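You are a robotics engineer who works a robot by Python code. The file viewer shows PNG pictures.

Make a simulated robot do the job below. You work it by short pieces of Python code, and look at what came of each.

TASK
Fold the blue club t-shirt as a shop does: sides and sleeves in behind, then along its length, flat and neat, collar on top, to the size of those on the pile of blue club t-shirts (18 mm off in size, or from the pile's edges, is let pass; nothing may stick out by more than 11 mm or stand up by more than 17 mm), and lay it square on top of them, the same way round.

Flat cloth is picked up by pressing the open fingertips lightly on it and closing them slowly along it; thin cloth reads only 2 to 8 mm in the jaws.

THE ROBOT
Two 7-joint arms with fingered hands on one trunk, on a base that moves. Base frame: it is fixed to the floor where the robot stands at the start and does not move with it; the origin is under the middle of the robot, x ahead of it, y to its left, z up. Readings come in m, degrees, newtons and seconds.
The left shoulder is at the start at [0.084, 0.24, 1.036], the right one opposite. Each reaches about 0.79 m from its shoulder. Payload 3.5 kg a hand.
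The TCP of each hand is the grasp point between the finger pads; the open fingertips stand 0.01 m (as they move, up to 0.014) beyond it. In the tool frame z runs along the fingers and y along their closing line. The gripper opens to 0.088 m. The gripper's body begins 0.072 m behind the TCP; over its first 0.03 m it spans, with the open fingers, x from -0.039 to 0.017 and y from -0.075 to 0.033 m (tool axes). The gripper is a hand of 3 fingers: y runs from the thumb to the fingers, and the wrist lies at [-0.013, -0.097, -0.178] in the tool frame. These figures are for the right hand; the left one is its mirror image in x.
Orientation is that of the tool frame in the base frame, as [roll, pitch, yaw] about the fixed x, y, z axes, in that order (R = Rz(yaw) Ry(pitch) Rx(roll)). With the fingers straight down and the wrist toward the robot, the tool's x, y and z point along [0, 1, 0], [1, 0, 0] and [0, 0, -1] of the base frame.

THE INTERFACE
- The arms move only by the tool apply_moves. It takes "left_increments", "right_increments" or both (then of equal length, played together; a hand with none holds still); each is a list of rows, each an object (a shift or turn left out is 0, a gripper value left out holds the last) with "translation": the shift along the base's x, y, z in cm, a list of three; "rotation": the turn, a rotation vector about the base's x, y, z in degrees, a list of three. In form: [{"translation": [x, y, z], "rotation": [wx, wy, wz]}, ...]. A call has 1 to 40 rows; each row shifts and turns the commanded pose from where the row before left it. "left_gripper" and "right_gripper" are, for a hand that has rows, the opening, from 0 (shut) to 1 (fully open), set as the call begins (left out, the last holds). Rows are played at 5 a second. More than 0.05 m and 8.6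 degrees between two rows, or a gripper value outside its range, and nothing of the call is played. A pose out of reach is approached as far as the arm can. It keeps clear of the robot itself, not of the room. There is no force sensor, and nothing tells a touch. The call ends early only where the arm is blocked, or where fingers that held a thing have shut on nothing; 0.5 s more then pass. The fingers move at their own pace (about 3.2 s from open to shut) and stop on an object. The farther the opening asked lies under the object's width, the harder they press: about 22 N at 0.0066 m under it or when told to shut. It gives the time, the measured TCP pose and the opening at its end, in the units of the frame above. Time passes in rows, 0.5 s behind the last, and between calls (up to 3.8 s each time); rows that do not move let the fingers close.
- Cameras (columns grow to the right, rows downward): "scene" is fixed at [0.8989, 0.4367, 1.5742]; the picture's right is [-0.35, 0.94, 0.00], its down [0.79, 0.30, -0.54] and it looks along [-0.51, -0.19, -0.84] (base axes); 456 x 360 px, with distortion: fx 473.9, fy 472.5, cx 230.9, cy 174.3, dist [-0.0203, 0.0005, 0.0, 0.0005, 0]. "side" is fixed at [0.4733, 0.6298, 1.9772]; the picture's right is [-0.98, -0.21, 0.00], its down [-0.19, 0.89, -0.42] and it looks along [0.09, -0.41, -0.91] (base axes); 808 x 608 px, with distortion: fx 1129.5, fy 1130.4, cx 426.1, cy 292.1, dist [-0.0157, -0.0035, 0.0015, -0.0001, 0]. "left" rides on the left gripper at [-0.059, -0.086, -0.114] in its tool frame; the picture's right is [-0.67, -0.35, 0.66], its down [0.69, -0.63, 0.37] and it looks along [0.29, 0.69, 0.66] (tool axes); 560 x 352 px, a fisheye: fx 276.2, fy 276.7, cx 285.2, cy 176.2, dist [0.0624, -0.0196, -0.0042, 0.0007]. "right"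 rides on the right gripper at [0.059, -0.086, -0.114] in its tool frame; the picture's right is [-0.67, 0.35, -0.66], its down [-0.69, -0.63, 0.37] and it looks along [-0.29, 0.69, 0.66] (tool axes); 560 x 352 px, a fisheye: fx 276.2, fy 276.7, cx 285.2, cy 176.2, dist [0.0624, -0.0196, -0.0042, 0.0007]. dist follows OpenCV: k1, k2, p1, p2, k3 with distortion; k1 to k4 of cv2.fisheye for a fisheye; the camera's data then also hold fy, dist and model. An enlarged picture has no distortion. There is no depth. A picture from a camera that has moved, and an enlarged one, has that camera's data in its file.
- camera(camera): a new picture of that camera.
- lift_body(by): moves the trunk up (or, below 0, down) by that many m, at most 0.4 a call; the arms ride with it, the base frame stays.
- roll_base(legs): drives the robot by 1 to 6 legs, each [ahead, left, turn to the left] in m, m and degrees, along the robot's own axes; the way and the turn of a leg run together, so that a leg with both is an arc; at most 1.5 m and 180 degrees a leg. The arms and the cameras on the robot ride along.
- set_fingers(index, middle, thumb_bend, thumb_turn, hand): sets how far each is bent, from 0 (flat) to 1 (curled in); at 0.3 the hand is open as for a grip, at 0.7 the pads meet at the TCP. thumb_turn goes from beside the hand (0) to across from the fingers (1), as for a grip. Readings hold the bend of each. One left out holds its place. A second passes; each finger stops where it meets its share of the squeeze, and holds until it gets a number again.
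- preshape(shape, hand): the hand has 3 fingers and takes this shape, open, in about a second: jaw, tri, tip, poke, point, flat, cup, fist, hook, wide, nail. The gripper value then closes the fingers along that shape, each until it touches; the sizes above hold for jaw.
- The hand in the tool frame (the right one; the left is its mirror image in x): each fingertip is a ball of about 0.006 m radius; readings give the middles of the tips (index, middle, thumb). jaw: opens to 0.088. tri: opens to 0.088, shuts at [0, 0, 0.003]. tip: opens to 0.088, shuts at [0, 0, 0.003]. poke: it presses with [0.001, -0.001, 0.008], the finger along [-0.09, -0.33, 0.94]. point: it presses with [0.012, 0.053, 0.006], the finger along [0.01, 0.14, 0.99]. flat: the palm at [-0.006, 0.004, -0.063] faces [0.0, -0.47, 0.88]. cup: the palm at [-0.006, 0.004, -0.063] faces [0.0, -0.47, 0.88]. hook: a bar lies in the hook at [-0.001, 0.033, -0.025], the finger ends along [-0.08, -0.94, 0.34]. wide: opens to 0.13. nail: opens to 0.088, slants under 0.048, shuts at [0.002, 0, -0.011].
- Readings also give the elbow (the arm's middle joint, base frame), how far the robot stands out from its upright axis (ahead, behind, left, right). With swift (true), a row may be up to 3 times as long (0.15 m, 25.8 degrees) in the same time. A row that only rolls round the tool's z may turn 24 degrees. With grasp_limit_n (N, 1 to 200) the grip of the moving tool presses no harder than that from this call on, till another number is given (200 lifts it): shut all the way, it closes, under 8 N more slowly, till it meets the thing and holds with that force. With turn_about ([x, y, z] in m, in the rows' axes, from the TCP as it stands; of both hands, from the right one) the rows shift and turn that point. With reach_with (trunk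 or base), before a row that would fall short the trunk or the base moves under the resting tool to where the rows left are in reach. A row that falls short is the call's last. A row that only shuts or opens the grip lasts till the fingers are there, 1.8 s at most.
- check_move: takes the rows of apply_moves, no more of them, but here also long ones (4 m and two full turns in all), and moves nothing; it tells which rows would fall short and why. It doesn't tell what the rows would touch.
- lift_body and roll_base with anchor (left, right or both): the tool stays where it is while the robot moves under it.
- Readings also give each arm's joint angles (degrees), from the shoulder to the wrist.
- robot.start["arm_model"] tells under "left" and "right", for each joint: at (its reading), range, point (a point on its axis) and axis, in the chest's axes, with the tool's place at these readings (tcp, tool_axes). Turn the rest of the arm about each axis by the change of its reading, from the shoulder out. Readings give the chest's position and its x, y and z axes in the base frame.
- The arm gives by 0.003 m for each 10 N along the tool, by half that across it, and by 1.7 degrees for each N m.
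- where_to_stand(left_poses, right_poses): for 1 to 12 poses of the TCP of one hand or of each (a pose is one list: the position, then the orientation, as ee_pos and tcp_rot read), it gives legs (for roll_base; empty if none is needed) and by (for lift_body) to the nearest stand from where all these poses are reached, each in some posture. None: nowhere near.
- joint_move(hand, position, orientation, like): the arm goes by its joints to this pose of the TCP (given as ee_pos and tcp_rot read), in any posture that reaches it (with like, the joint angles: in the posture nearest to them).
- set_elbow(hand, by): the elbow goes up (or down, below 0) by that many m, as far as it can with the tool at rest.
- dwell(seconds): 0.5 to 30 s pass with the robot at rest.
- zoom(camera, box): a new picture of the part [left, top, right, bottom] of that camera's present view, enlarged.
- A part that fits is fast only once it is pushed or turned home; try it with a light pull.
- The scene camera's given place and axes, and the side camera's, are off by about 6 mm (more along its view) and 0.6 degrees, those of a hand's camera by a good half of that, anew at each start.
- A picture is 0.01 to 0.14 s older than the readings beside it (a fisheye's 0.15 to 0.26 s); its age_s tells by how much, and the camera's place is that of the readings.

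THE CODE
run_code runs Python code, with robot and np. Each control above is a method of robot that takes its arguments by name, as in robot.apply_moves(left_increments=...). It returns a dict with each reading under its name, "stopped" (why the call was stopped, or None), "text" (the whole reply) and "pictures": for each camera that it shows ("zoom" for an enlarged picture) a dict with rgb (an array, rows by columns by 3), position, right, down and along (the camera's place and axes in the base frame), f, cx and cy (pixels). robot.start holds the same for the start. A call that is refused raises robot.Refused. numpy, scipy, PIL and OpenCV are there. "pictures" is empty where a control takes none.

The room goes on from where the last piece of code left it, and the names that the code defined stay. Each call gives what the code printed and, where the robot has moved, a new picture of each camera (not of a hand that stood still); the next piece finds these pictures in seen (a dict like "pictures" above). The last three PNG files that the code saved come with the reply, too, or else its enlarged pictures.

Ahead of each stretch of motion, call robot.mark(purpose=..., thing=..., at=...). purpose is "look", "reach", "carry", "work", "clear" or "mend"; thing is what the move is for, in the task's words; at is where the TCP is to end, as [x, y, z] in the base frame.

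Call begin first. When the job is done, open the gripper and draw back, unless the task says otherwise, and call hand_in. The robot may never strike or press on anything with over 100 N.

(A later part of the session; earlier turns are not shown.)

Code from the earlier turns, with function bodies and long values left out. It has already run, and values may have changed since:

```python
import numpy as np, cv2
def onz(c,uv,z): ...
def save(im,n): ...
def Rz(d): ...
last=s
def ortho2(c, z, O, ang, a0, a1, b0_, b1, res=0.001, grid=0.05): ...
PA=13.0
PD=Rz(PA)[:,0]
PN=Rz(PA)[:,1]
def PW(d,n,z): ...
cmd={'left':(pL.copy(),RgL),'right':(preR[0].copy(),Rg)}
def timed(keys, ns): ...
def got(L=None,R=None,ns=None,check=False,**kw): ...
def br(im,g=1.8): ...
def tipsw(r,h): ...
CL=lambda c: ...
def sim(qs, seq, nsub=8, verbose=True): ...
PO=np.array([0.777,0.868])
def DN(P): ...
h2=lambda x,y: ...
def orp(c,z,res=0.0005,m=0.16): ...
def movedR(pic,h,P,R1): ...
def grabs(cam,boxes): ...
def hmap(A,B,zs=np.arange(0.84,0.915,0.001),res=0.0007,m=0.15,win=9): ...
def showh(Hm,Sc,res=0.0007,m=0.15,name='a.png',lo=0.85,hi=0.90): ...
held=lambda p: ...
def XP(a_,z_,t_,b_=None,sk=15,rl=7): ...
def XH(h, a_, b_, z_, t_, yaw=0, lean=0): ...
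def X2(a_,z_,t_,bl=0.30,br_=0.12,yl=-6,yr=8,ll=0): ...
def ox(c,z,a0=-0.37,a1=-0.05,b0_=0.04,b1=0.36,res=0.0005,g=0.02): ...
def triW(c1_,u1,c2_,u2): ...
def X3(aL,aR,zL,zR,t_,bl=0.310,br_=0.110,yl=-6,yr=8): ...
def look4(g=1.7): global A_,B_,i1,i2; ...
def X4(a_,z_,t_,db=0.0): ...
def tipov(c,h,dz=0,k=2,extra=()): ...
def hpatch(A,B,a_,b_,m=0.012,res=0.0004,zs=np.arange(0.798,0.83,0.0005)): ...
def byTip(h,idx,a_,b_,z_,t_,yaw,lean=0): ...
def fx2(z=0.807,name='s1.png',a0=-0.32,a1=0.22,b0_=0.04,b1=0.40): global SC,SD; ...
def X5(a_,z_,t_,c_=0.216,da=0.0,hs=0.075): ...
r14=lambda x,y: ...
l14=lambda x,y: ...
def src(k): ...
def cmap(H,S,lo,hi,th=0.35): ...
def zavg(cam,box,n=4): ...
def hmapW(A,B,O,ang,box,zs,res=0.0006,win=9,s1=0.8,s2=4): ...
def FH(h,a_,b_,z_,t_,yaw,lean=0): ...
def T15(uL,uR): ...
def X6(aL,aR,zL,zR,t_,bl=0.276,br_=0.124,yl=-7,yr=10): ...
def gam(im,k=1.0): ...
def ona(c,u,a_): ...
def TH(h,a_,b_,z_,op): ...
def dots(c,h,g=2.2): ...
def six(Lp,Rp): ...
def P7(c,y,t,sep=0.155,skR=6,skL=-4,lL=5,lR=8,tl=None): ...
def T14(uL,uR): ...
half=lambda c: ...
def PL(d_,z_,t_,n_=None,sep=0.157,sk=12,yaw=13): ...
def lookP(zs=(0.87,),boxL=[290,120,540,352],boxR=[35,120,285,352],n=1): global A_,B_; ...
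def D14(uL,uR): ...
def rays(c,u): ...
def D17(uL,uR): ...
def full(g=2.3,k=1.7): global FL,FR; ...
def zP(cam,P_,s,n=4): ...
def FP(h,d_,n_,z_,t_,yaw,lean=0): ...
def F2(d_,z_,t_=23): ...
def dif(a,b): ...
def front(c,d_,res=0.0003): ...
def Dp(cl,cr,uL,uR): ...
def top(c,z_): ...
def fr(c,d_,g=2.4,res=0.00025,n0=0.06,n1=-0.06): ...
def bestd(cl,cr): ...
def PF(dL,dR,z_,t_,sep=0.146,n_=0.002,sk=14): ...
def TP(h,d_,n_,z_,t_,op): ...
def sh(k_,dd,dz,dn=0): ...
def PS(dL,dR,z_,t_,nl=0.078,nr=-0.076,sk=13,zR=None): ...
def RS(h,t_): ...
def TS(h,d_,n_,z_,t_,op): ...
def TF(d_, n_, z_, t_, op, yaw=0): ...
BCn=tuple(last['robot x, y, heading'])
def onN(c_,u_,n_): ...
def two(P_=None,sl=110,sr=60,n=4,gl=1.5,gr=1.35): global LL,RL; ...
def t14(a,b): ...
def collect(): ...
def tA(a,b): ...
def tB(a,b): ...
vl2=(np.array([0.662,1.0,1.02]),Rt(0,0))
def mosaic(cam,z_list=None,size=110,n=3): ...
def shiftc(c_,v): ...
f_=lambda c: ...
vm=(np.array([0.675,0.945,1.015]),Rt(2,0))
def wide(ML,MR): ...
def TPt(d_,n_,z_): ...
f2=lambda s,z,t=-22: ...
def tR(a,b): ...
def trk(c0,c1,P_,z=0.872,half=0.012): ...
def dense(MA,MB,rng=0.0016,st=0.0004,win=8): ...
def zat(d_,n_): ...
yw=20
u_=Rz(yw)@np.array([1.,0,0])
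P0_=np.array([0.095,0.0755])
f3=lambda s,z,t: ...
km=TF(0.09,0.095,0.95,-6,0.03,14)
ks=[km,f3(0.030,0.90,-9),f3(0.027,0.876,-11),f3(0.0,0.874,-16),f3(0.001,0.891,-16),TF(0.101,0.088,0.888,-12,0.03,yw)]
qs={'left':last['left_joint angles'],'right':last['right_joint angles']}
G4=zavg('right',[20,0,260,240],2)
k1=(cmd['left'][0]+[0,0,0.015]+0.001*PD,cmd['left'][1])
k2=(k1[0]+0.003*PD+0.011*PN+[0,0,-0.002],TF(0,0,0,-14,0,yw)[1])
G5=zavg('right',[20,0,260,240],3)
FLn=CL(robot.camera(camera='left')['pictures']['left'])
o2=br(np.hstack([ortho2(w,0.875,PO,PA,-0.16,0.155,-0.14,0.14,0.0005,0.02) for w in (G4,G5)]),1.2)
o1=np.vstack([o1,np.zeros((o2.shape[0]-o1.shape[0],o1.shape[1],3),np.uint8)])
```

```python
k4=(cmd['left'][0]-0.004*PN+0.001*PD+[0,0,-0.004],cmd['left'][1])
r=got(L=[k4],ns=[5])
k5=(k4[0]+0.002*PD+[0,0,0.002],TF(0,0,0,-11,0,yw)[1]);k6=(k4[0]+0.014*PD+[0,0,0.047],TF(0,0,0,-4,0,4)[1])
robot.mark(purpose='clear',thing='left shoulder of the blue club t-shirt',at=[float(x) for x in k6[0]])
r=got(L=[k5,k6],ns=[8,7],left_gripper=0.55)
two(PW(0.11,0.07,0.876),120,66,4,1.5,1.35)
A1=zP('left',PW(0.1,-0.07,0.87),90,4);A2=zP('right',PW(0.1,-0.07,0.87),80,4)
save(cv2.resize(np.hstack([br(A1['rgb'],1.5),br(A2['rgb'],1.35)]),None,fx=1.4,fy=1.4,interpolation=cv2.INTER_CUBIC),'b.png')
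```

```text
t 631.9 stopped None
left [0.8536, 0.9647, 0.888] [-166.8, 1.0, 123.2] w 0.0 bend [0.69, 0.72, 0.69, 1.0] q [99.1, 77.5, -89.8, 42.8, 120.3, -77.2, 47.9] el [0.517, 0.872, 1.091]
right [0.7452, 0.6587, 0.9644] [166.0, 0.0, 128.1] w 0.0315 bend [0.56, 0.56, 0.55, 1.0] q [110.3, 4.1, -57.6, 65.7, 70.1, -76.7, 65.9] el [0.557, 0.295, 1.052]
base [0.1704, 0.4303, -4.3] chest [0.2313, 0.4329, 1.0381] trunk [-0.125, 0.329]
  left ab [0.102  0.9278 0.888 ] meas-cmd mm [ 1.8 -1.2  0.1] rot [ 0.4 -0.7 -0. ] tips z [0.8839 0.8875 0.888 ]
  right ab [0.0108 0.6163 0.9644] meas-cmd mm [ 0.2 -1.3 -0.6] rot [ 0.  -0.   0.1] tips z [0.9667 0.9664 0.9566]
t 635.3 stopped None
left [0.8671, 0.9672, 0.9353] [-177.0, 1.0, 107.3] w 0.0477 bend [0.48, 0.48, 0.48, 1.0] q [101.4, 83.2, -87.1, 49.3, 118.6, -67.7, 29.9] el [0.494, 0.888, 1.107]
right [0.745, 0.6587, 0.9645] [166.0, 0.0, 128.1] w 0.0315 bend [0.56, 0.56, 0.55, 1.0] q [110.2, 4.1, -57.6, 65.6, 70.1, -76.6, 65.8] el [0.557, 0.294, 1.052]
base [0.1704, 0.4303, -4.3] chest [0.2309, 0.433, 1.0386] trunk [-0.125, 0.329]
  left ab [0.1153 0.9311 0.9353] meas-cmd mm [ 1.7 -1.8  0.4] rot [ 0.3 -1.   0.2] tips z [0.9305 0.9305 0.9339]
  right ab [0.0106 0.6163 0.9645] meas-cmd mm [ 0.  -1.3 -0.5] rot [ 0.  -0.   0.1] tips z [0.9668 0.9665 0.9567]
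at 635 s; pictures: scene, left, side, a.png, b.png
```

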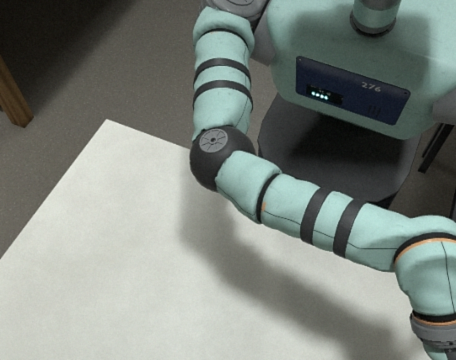

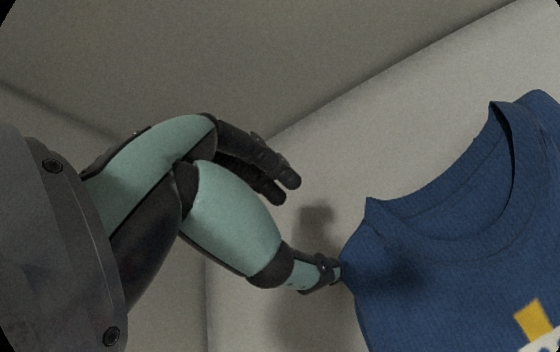

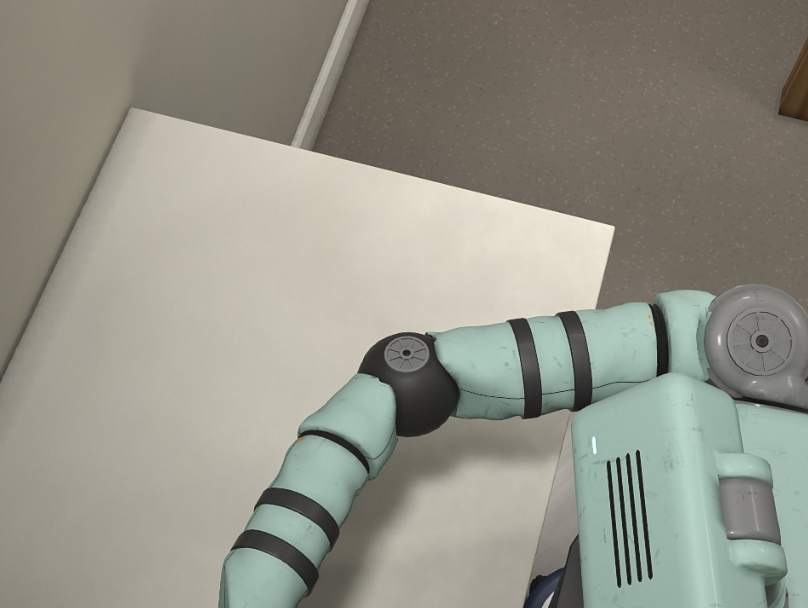

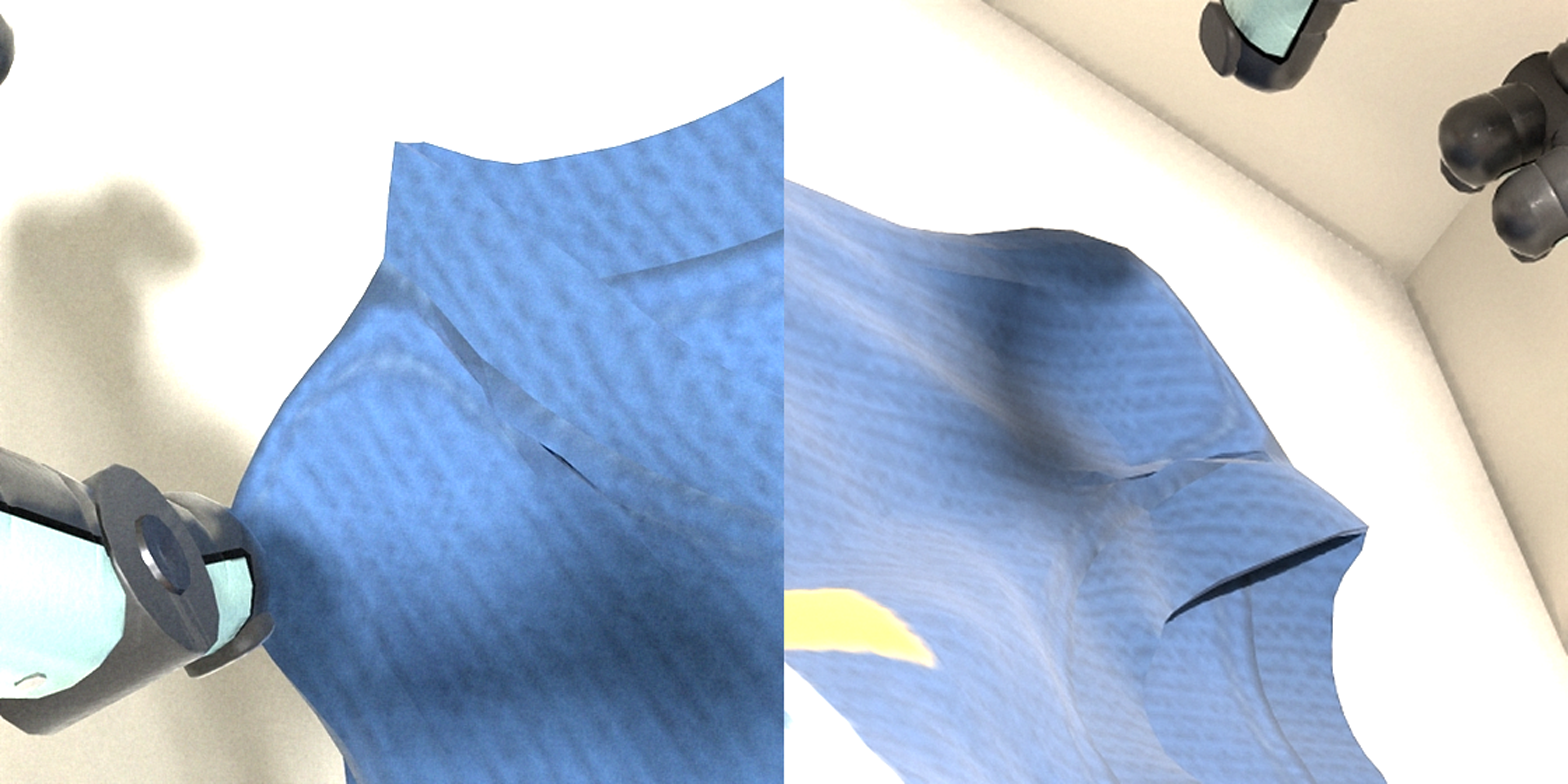

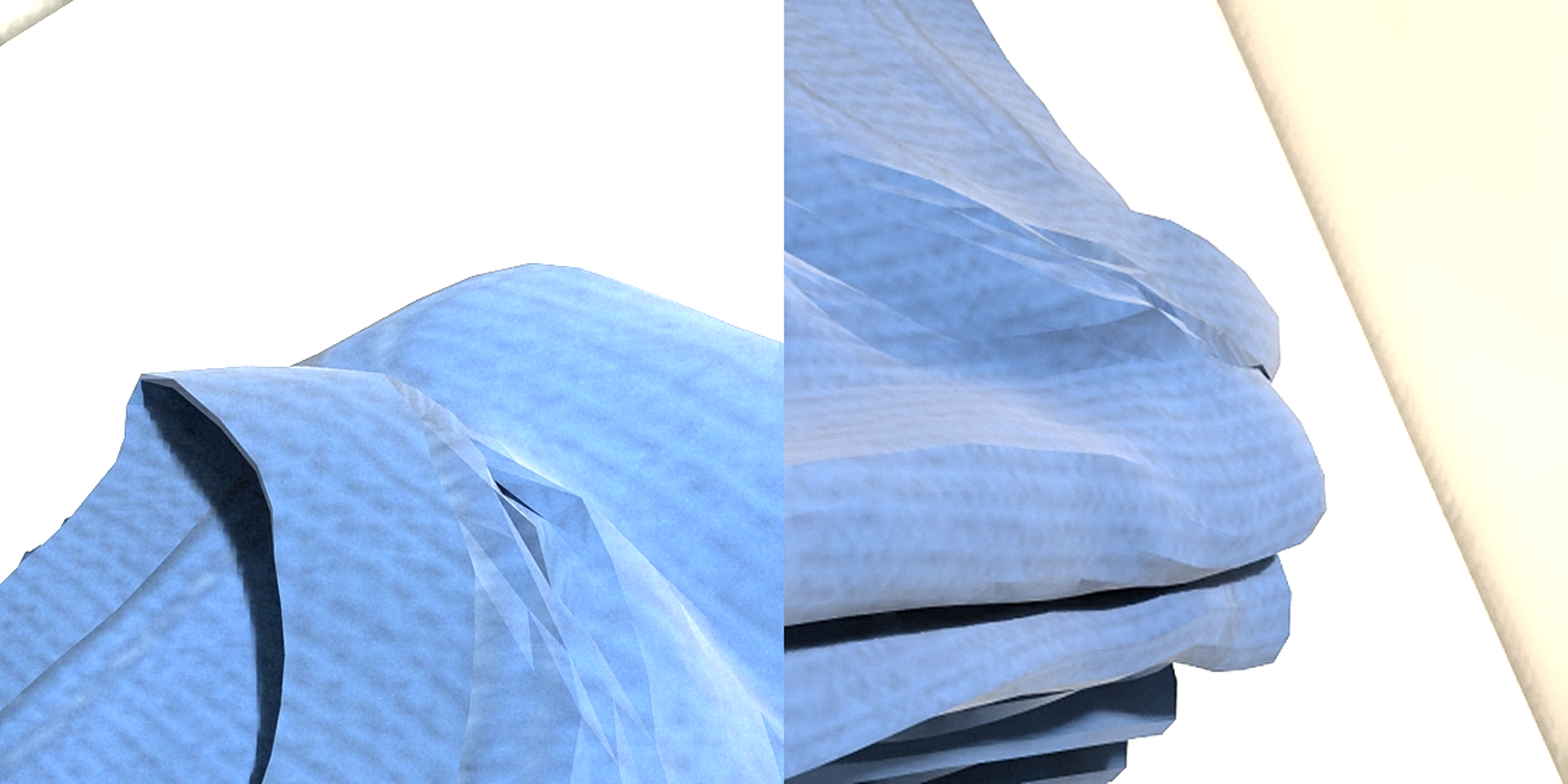

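```python
print('L tip',t14((395,143),(1369,527)),'root',t14((385,258),(1293,466)))
for a in [(232,507),(253,455),(285,400)]: print(a,t14(a,(1128,247)),t14(a,(1160,275)))
print('R tip',tA((141,376),(1279,316)))
for a in [(420,298),(475,275),(532,264),(580,268)]:
    print(a,min([(float(tA(a,b)[1]),b,tA(a,b)[0].tolist()) for b in [(1290,405),(1310,440),(1323,475),(1325,508),(1308,540),(1280,552)]]))
print('R hem corner',np.round(DN(onz(A2,np.array([[1275-784,661]])/1.4,0.856)),4))
robot.mark(purpose='clear',thing='blue club t-shirt on the pile',at=[float(x) for x in vl2[0]])
r=got(L=[vm],ns=[11])
T7=zavg('left',[280,80,540,340],4);ML1=mosaic('left',size=110,n=6)
r=got(L=[vl2],ns=[5])
T8=zavg('left',[300,60,560,320],4);ML2=mosaic('left',size=110,n=6);MR=mosaic('right',size=120,n=6)
save(br(np.hstack([ortho2(T7,0.875,PO,PA,-0.16,0.155,-0.14,0.14,0.00035,0.02),ortho2(T8,0.858,PO,PA,-0.16,0.155,-0.14,0.14,0.00035,0.02)]),1.25),'b.png')
Hd,Sd=dense(ML1,ML2);Hw,Sw=wide(ML1,MR);m_=(Sd>0.55)&(Sw>0.55);bias=float(np.median((Hd-Hw)[m_]));print('bias',bias)
G6=zavg('right',[20,0,260,240],4)
save(np.hstack([cmap(Hd-bias,Sd,0.855,0.895,0.3),cv2.resize(br(G6['rgb'],1.3),(848,848),interpolation=cv2.INTER_CUBIC)]),'a.png')
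print(np.percentile(Hd[Sd>0.55]-bias,[5,25,50,75,95]))
```

```text
L tip (array([0.1273, 0.0502, 0.8817]), np.float64(0.8)) root (array([0.1159, 0.0588, 0.8821]), np.float64(0.5))
(232, 507) (array([0.0988, 0.0886, 0.888 ]), np.float64(2.1)) (array([0.1004, 0.0864, 0.8883]), np.float64(3.3))
(253, 455) (array([0.0999, 0.0855, 0.8885]), np.float64(8.3)) (array([0.1018, 0.0835, 0.8886]), np.float64(2.9))
(285, 400) (array([0.0996, 0.0805, 0.8904]), np.float64(15.1)) (array([0.1018, 0.0789, 0.8901]), np.float64(9.8))
R tip (array([ 0.1228, -0.0585,  0.878 ]), np.float64(0.8))
(420, 298) (0.6, (1310, 440), [0.1078, -0.0813, 0.8793])
(475, 275) (0.3, (1323, 475), [0.1066, -0.0868, 0.8785])
(532, 264) (0.0, (1325, 508), [0.1043, -0.0913, 0.8771])
(580, 268) (0.4, (1323, 475), [0.0986, -0.0893, 0.8827])
R hem corner [[ 0.1049 -0.1036  0.856 ]]
t 638.5 stopped None
left [0.6767, 0.9438, 1.0158] [179.2, -0.1, 92.1] w 0.0477 bend [0.48, 0.48, 0.48, 1.0] q [107.8, 124.5, -81.3, 100.0, 123.7, -74.3, 28.7] el [0.292, 0.947, 1.134]
right [0.7449, 0.6587, 0.9645] [166.0, 0.0, 128.1] w 0.0315 bend [0.56, 0.56, 0.55, 1.0] q [110.4, 4.1, -57.5, 65.5, 70.2, -76.6, 65.7] el [0.557, 0.295, 1.051]
base [0.1704, 0.4303, -4.3] chest [0.2304, 0.4331, 1.0376] trunk [-0.125, 0.329]
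  left ab [-0.0735  0.8971  1.0158] meas-cmd mm [ 1.7 -1.2  0.8] rot [ 0.1 -0.8  0.1] tips z [1.0129 1.0131 1.0124]
  right ab [0.0105 0.6162 0.9645] meas-cmd mm [-0.1 -1.3 -0.5] rot [ 0.  -0.   0.1] tips z [0.9668 0.9665 0.9567]
t 640.0 stopped None
left [0.6641, 0.9991, 1.0206] [178.9, 0.1, 90.2] w 0.0477 bend [0.48, 0.48, 0.48, 1.0] q [107.9, 125.4, -83.5, 89.2, 131.5, -75.8, 13.9] el [0.287, 0.947, 1.132]
right [0.745, 0.6588, 0.9644] [166.0, 0.0, 128.1] w 0.0315 bend [0.56, 0.56, 0.55, 1.0] q [110.3, 4.1, -57.5, 65.5, 70.2, -76.6, 65.7] el [0.557, 0.294, 1.051]
base [0.1704, 0.4303, -4.3] chest [0.2304, 0.4333, 1.0376] trunk [-0.125, 0.329]
  left ab [-0.0892  0.9516  1.0206] meas-cmd mm [ 2.1 -0.9  0.6] rot [-0.1 -1.1  0.2] tips z [1.0179 1.0181 1.017 ]
  right ab [0.0106 0.6164 0.9644] meas-cmd mm [ 0.  -1.2 -0.6] rot [ 0.  -0.   0.1] tips z [0.9667 0.9664 0.9566]
0 (0.746, -0.0008)
1 (0.774, -0.0008)
2 (0.79, -0.0008)
3 (0.816, -0.0008)
0 (0.349, -0.0012)
1 (0.371, -0.0005)
2 (0.456, -0.0005)
3 (0.488, -0.0005)
bias 0.0010000000000000009
[0.857 0.871 0.875 0.879 0.886]
at 640 s; pictures: scene, left, side, b.png, a.png
```

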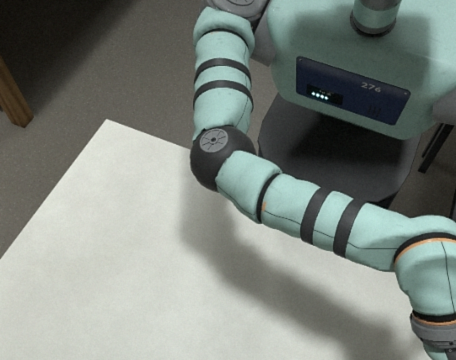

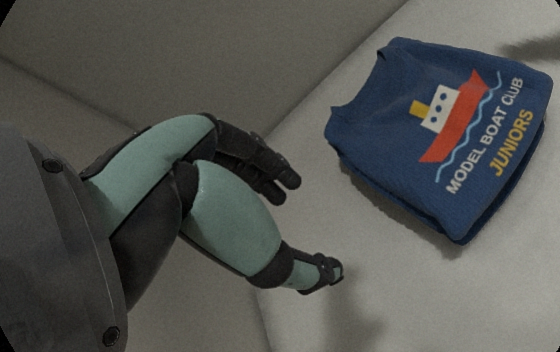

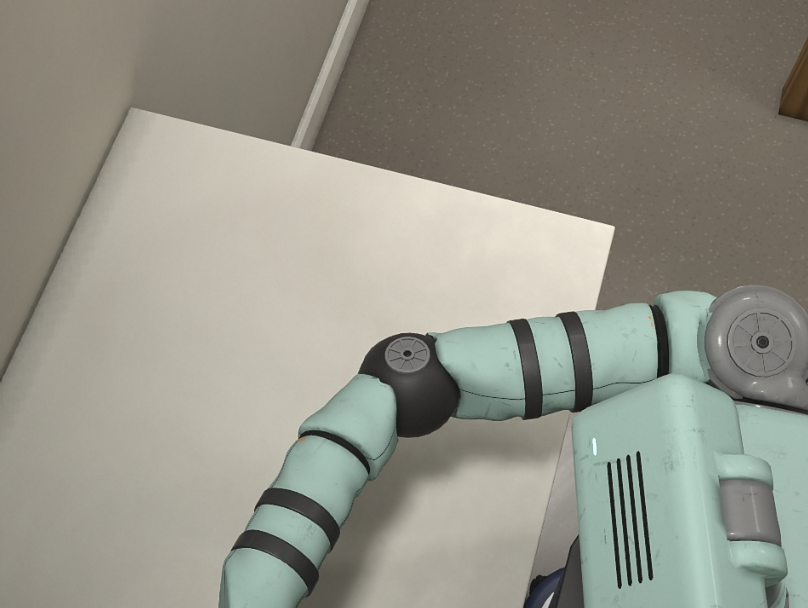

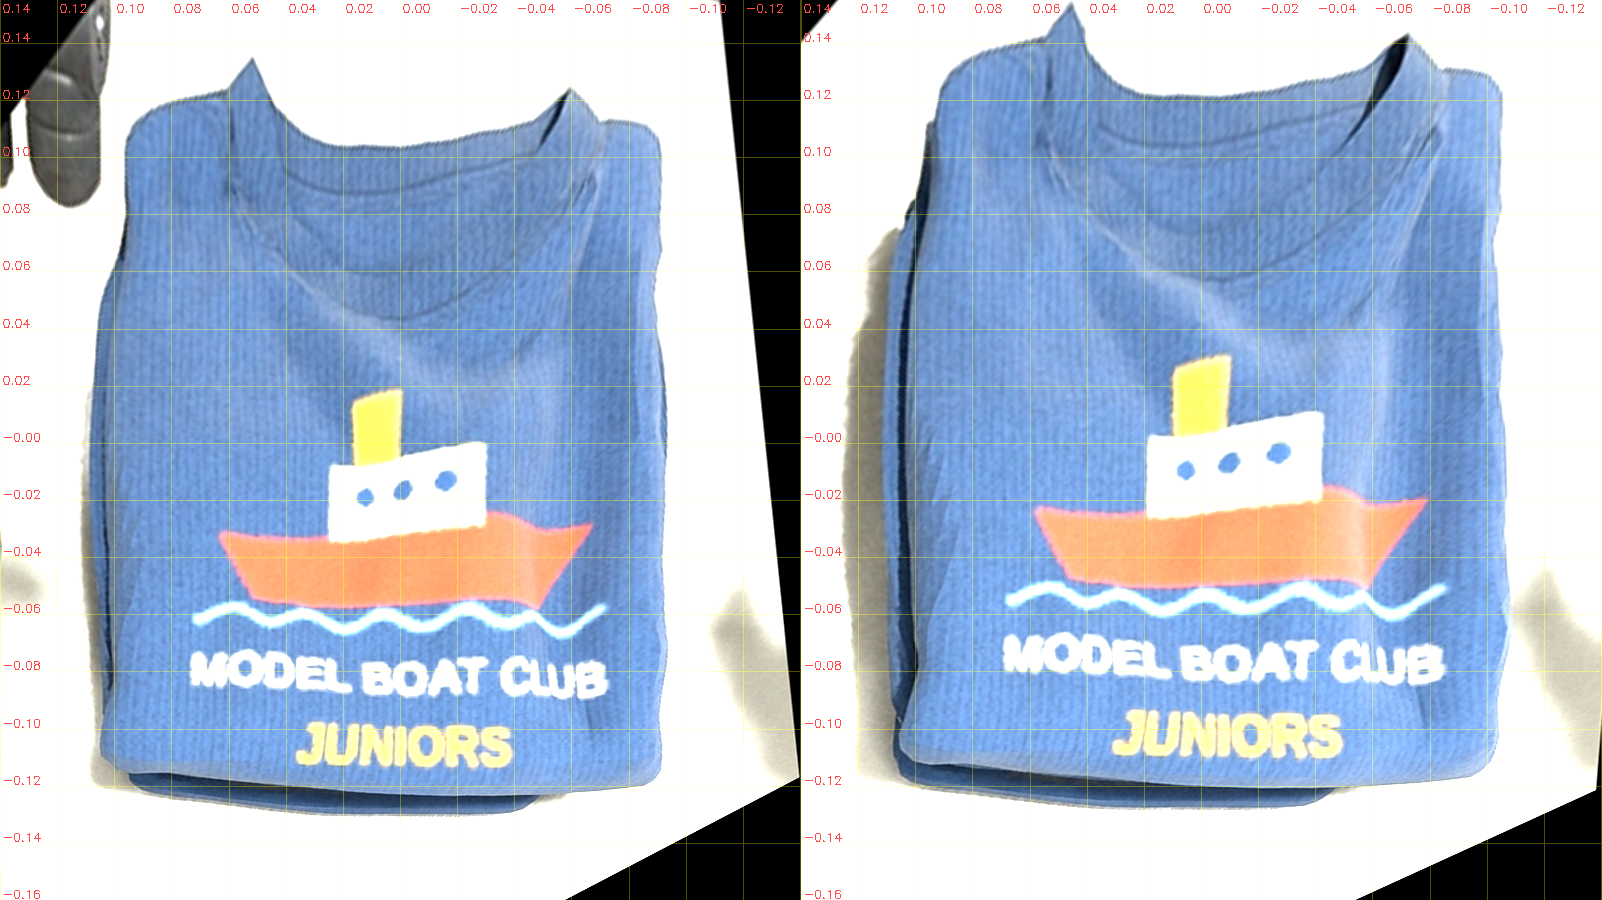

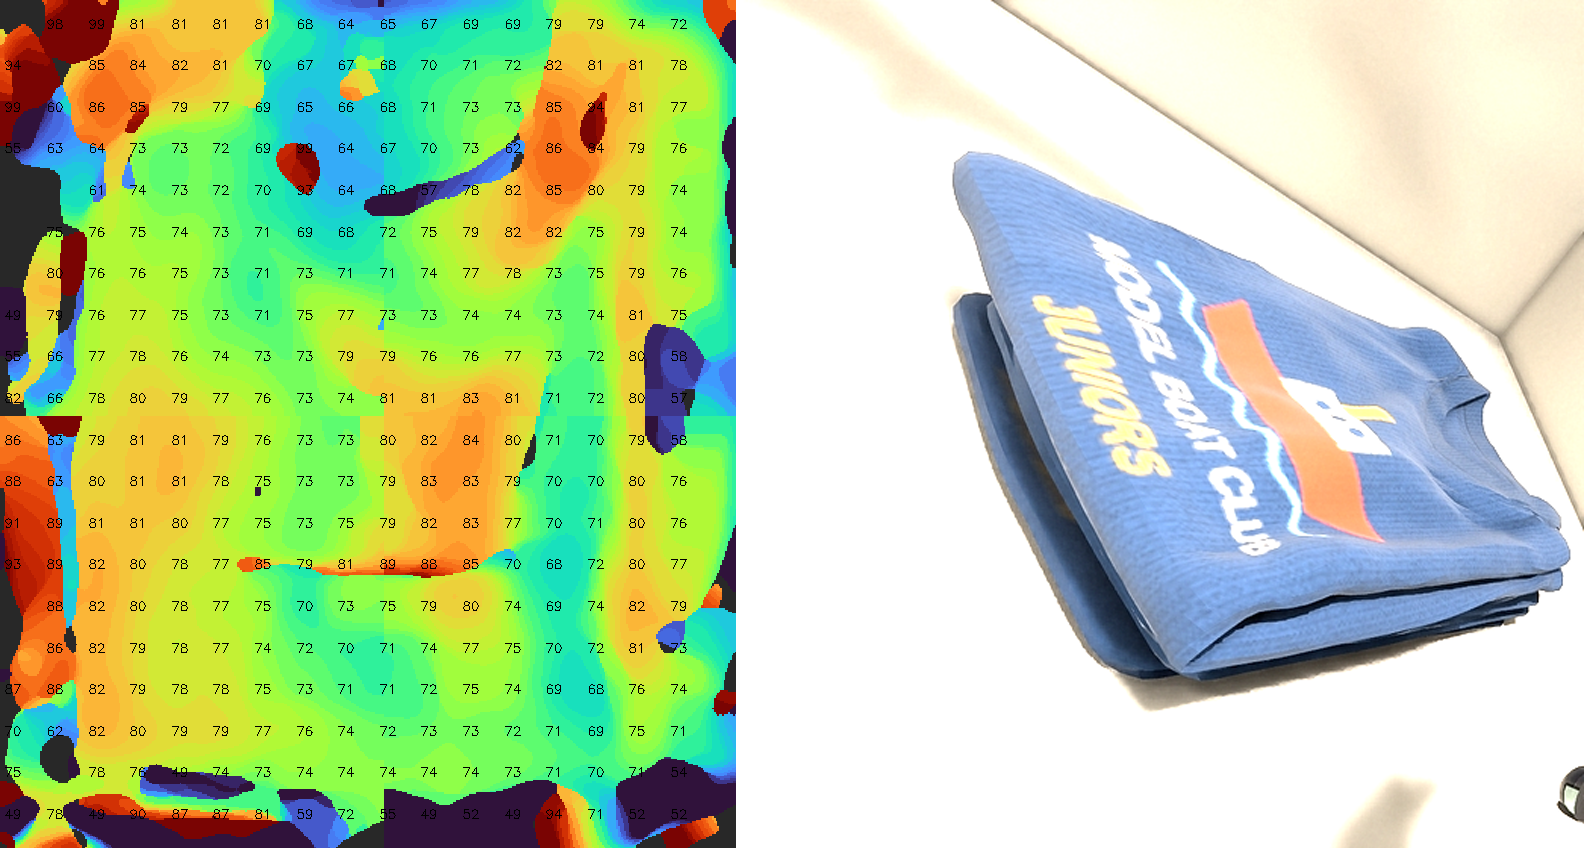

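```python
eL=(cmd['left'][0]+[-0.01,0.0,0.035],cmd['left'][1]);eR=(cmd['right'][0]+[-0.025,-0.05,0.025],cmd['right'][1])
t_=robot.check_move(left_increments=timed([cmd['left'],eL],[9]),right_increments=timed([cmd['right'],eR],[9]))['text'];print(t_[:120])
assert t_.startswith('every row')
robot.mark(purpose='clear',thing='blue club t-shirt on the pile',at=[float(x) for x in eL[0]])
r=got(L=[eL],R=[eR],ns=[9],left_gripper=1.0,right_gripper=1.0)
T9=zavg('left',[310,70,560,320],4);G7=zavg('right',[20,0,260,240],4)
for P_ in ((-0.035,0.06),(-0.11,0.02),(-0.035,-0.06),(0.115,0.05),(0.115,-0.06)): print(P_,trk(T8,T9,P_,0.877,0.012))
save(cv2.resize(np.hstack([br(T9['rgb'],1.25),br(G7['rgb'],1.3)]),None,fx=1.4,fy=1.4,interpolation=cv2.INTER_CUBIC),'a.png')
```

```text
every row is in reach
left fingertips at the last pose, as now bent (base frame): [[0.684, 0.994, 1.053], [0.684, 1.008,
t 642.3 stopped None
left [0.6537, 0.9988, 1.0557] [178.9, 0.1, 90.3] w 0.0821 bend [0.31, 0.3, 0.34, 0.97] q [110.6, 125.2, -78.9, 87.0, 133.6, -85.1, 17.7] el [0.288, 0.947, 1.132]
right [0.7197, 0.6082, 0.9891] [165.9, 0.0, 128.1] w 0.0866 bend [0.3, 0.3, 0.32, 0.97] q [108.8, 14.9, -56.8, 83.5, 75.4, -85.2, 74.0] el [0.571, 0.239, 1.06]
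base [0.1704, 0.4303, -4.3] chest [0.2305, 0.4329, 1.0375] trunk [-0.125, 0.329]
  left ab [-0.0995  0.9507  1.0557] meas-cmd mm [ 1.7 -1.2  0.7] rot [-0.1 -1.1  0.3] tips z [1.0532 1.0542 1.0544]
  right ab [-0.0118  0.5644  0.9891] meas-cmd mm [-0.3 -1.8 -0.9] rot [ 0.1 -0.1  0.1] tips z [0.9993 0.9973 0.9759]
(-0.035, 0.06) (1.0, -0.0004, -0.0006)
(-0.11, 0.02) (0.99, -0.0004, -0.0006)
(-0.035, -0.06) (1.0, 0.0, -0.0014)
(0.115, 0.05) (0.98, 0.0, -0.001)
(0.115, -0.06) (0.99, 0.0, -0.0006)
at 647 s; pictures: scene, right, left, side, a.png
```

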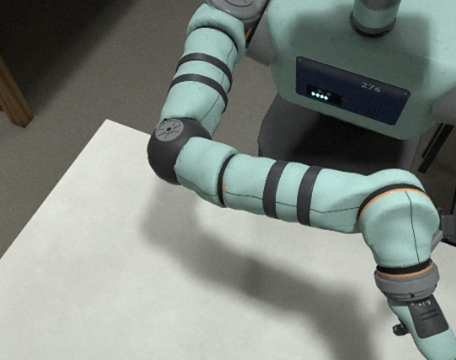

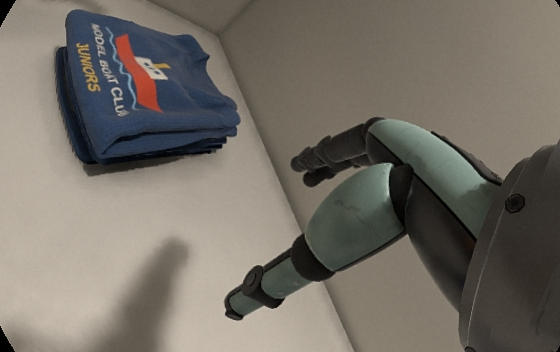

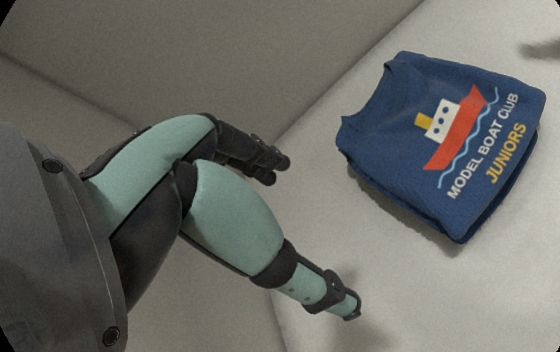

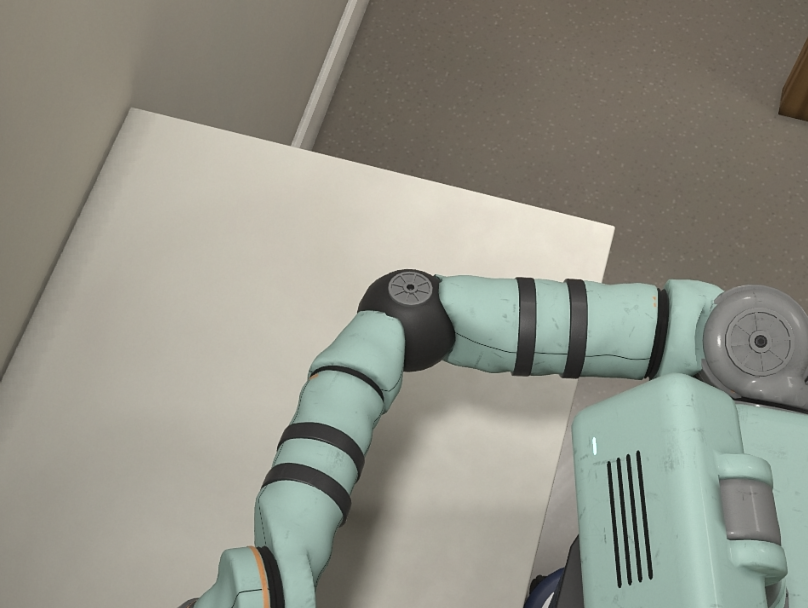

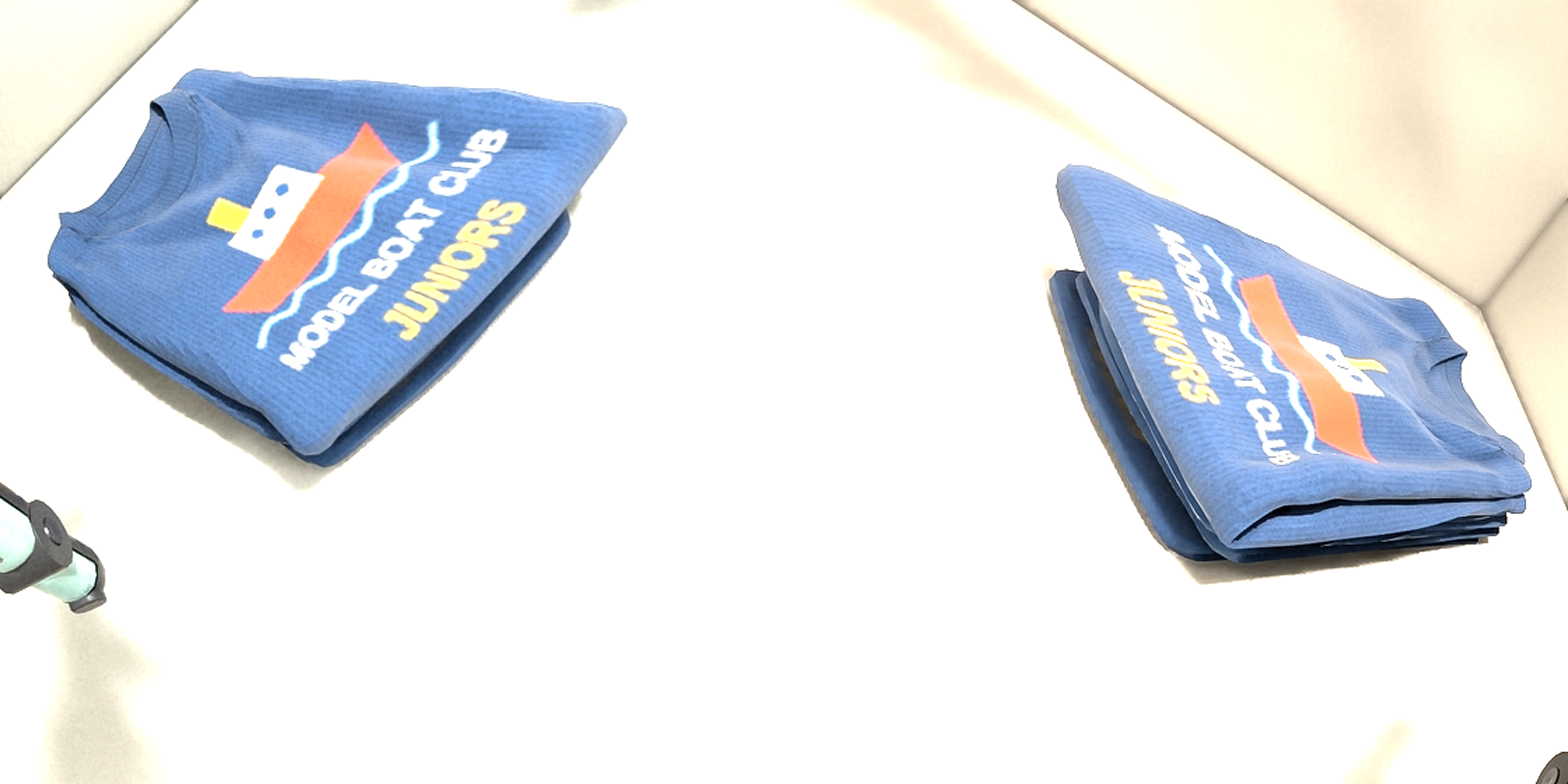

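Request:
hand_in()

```text
Handed in.
```

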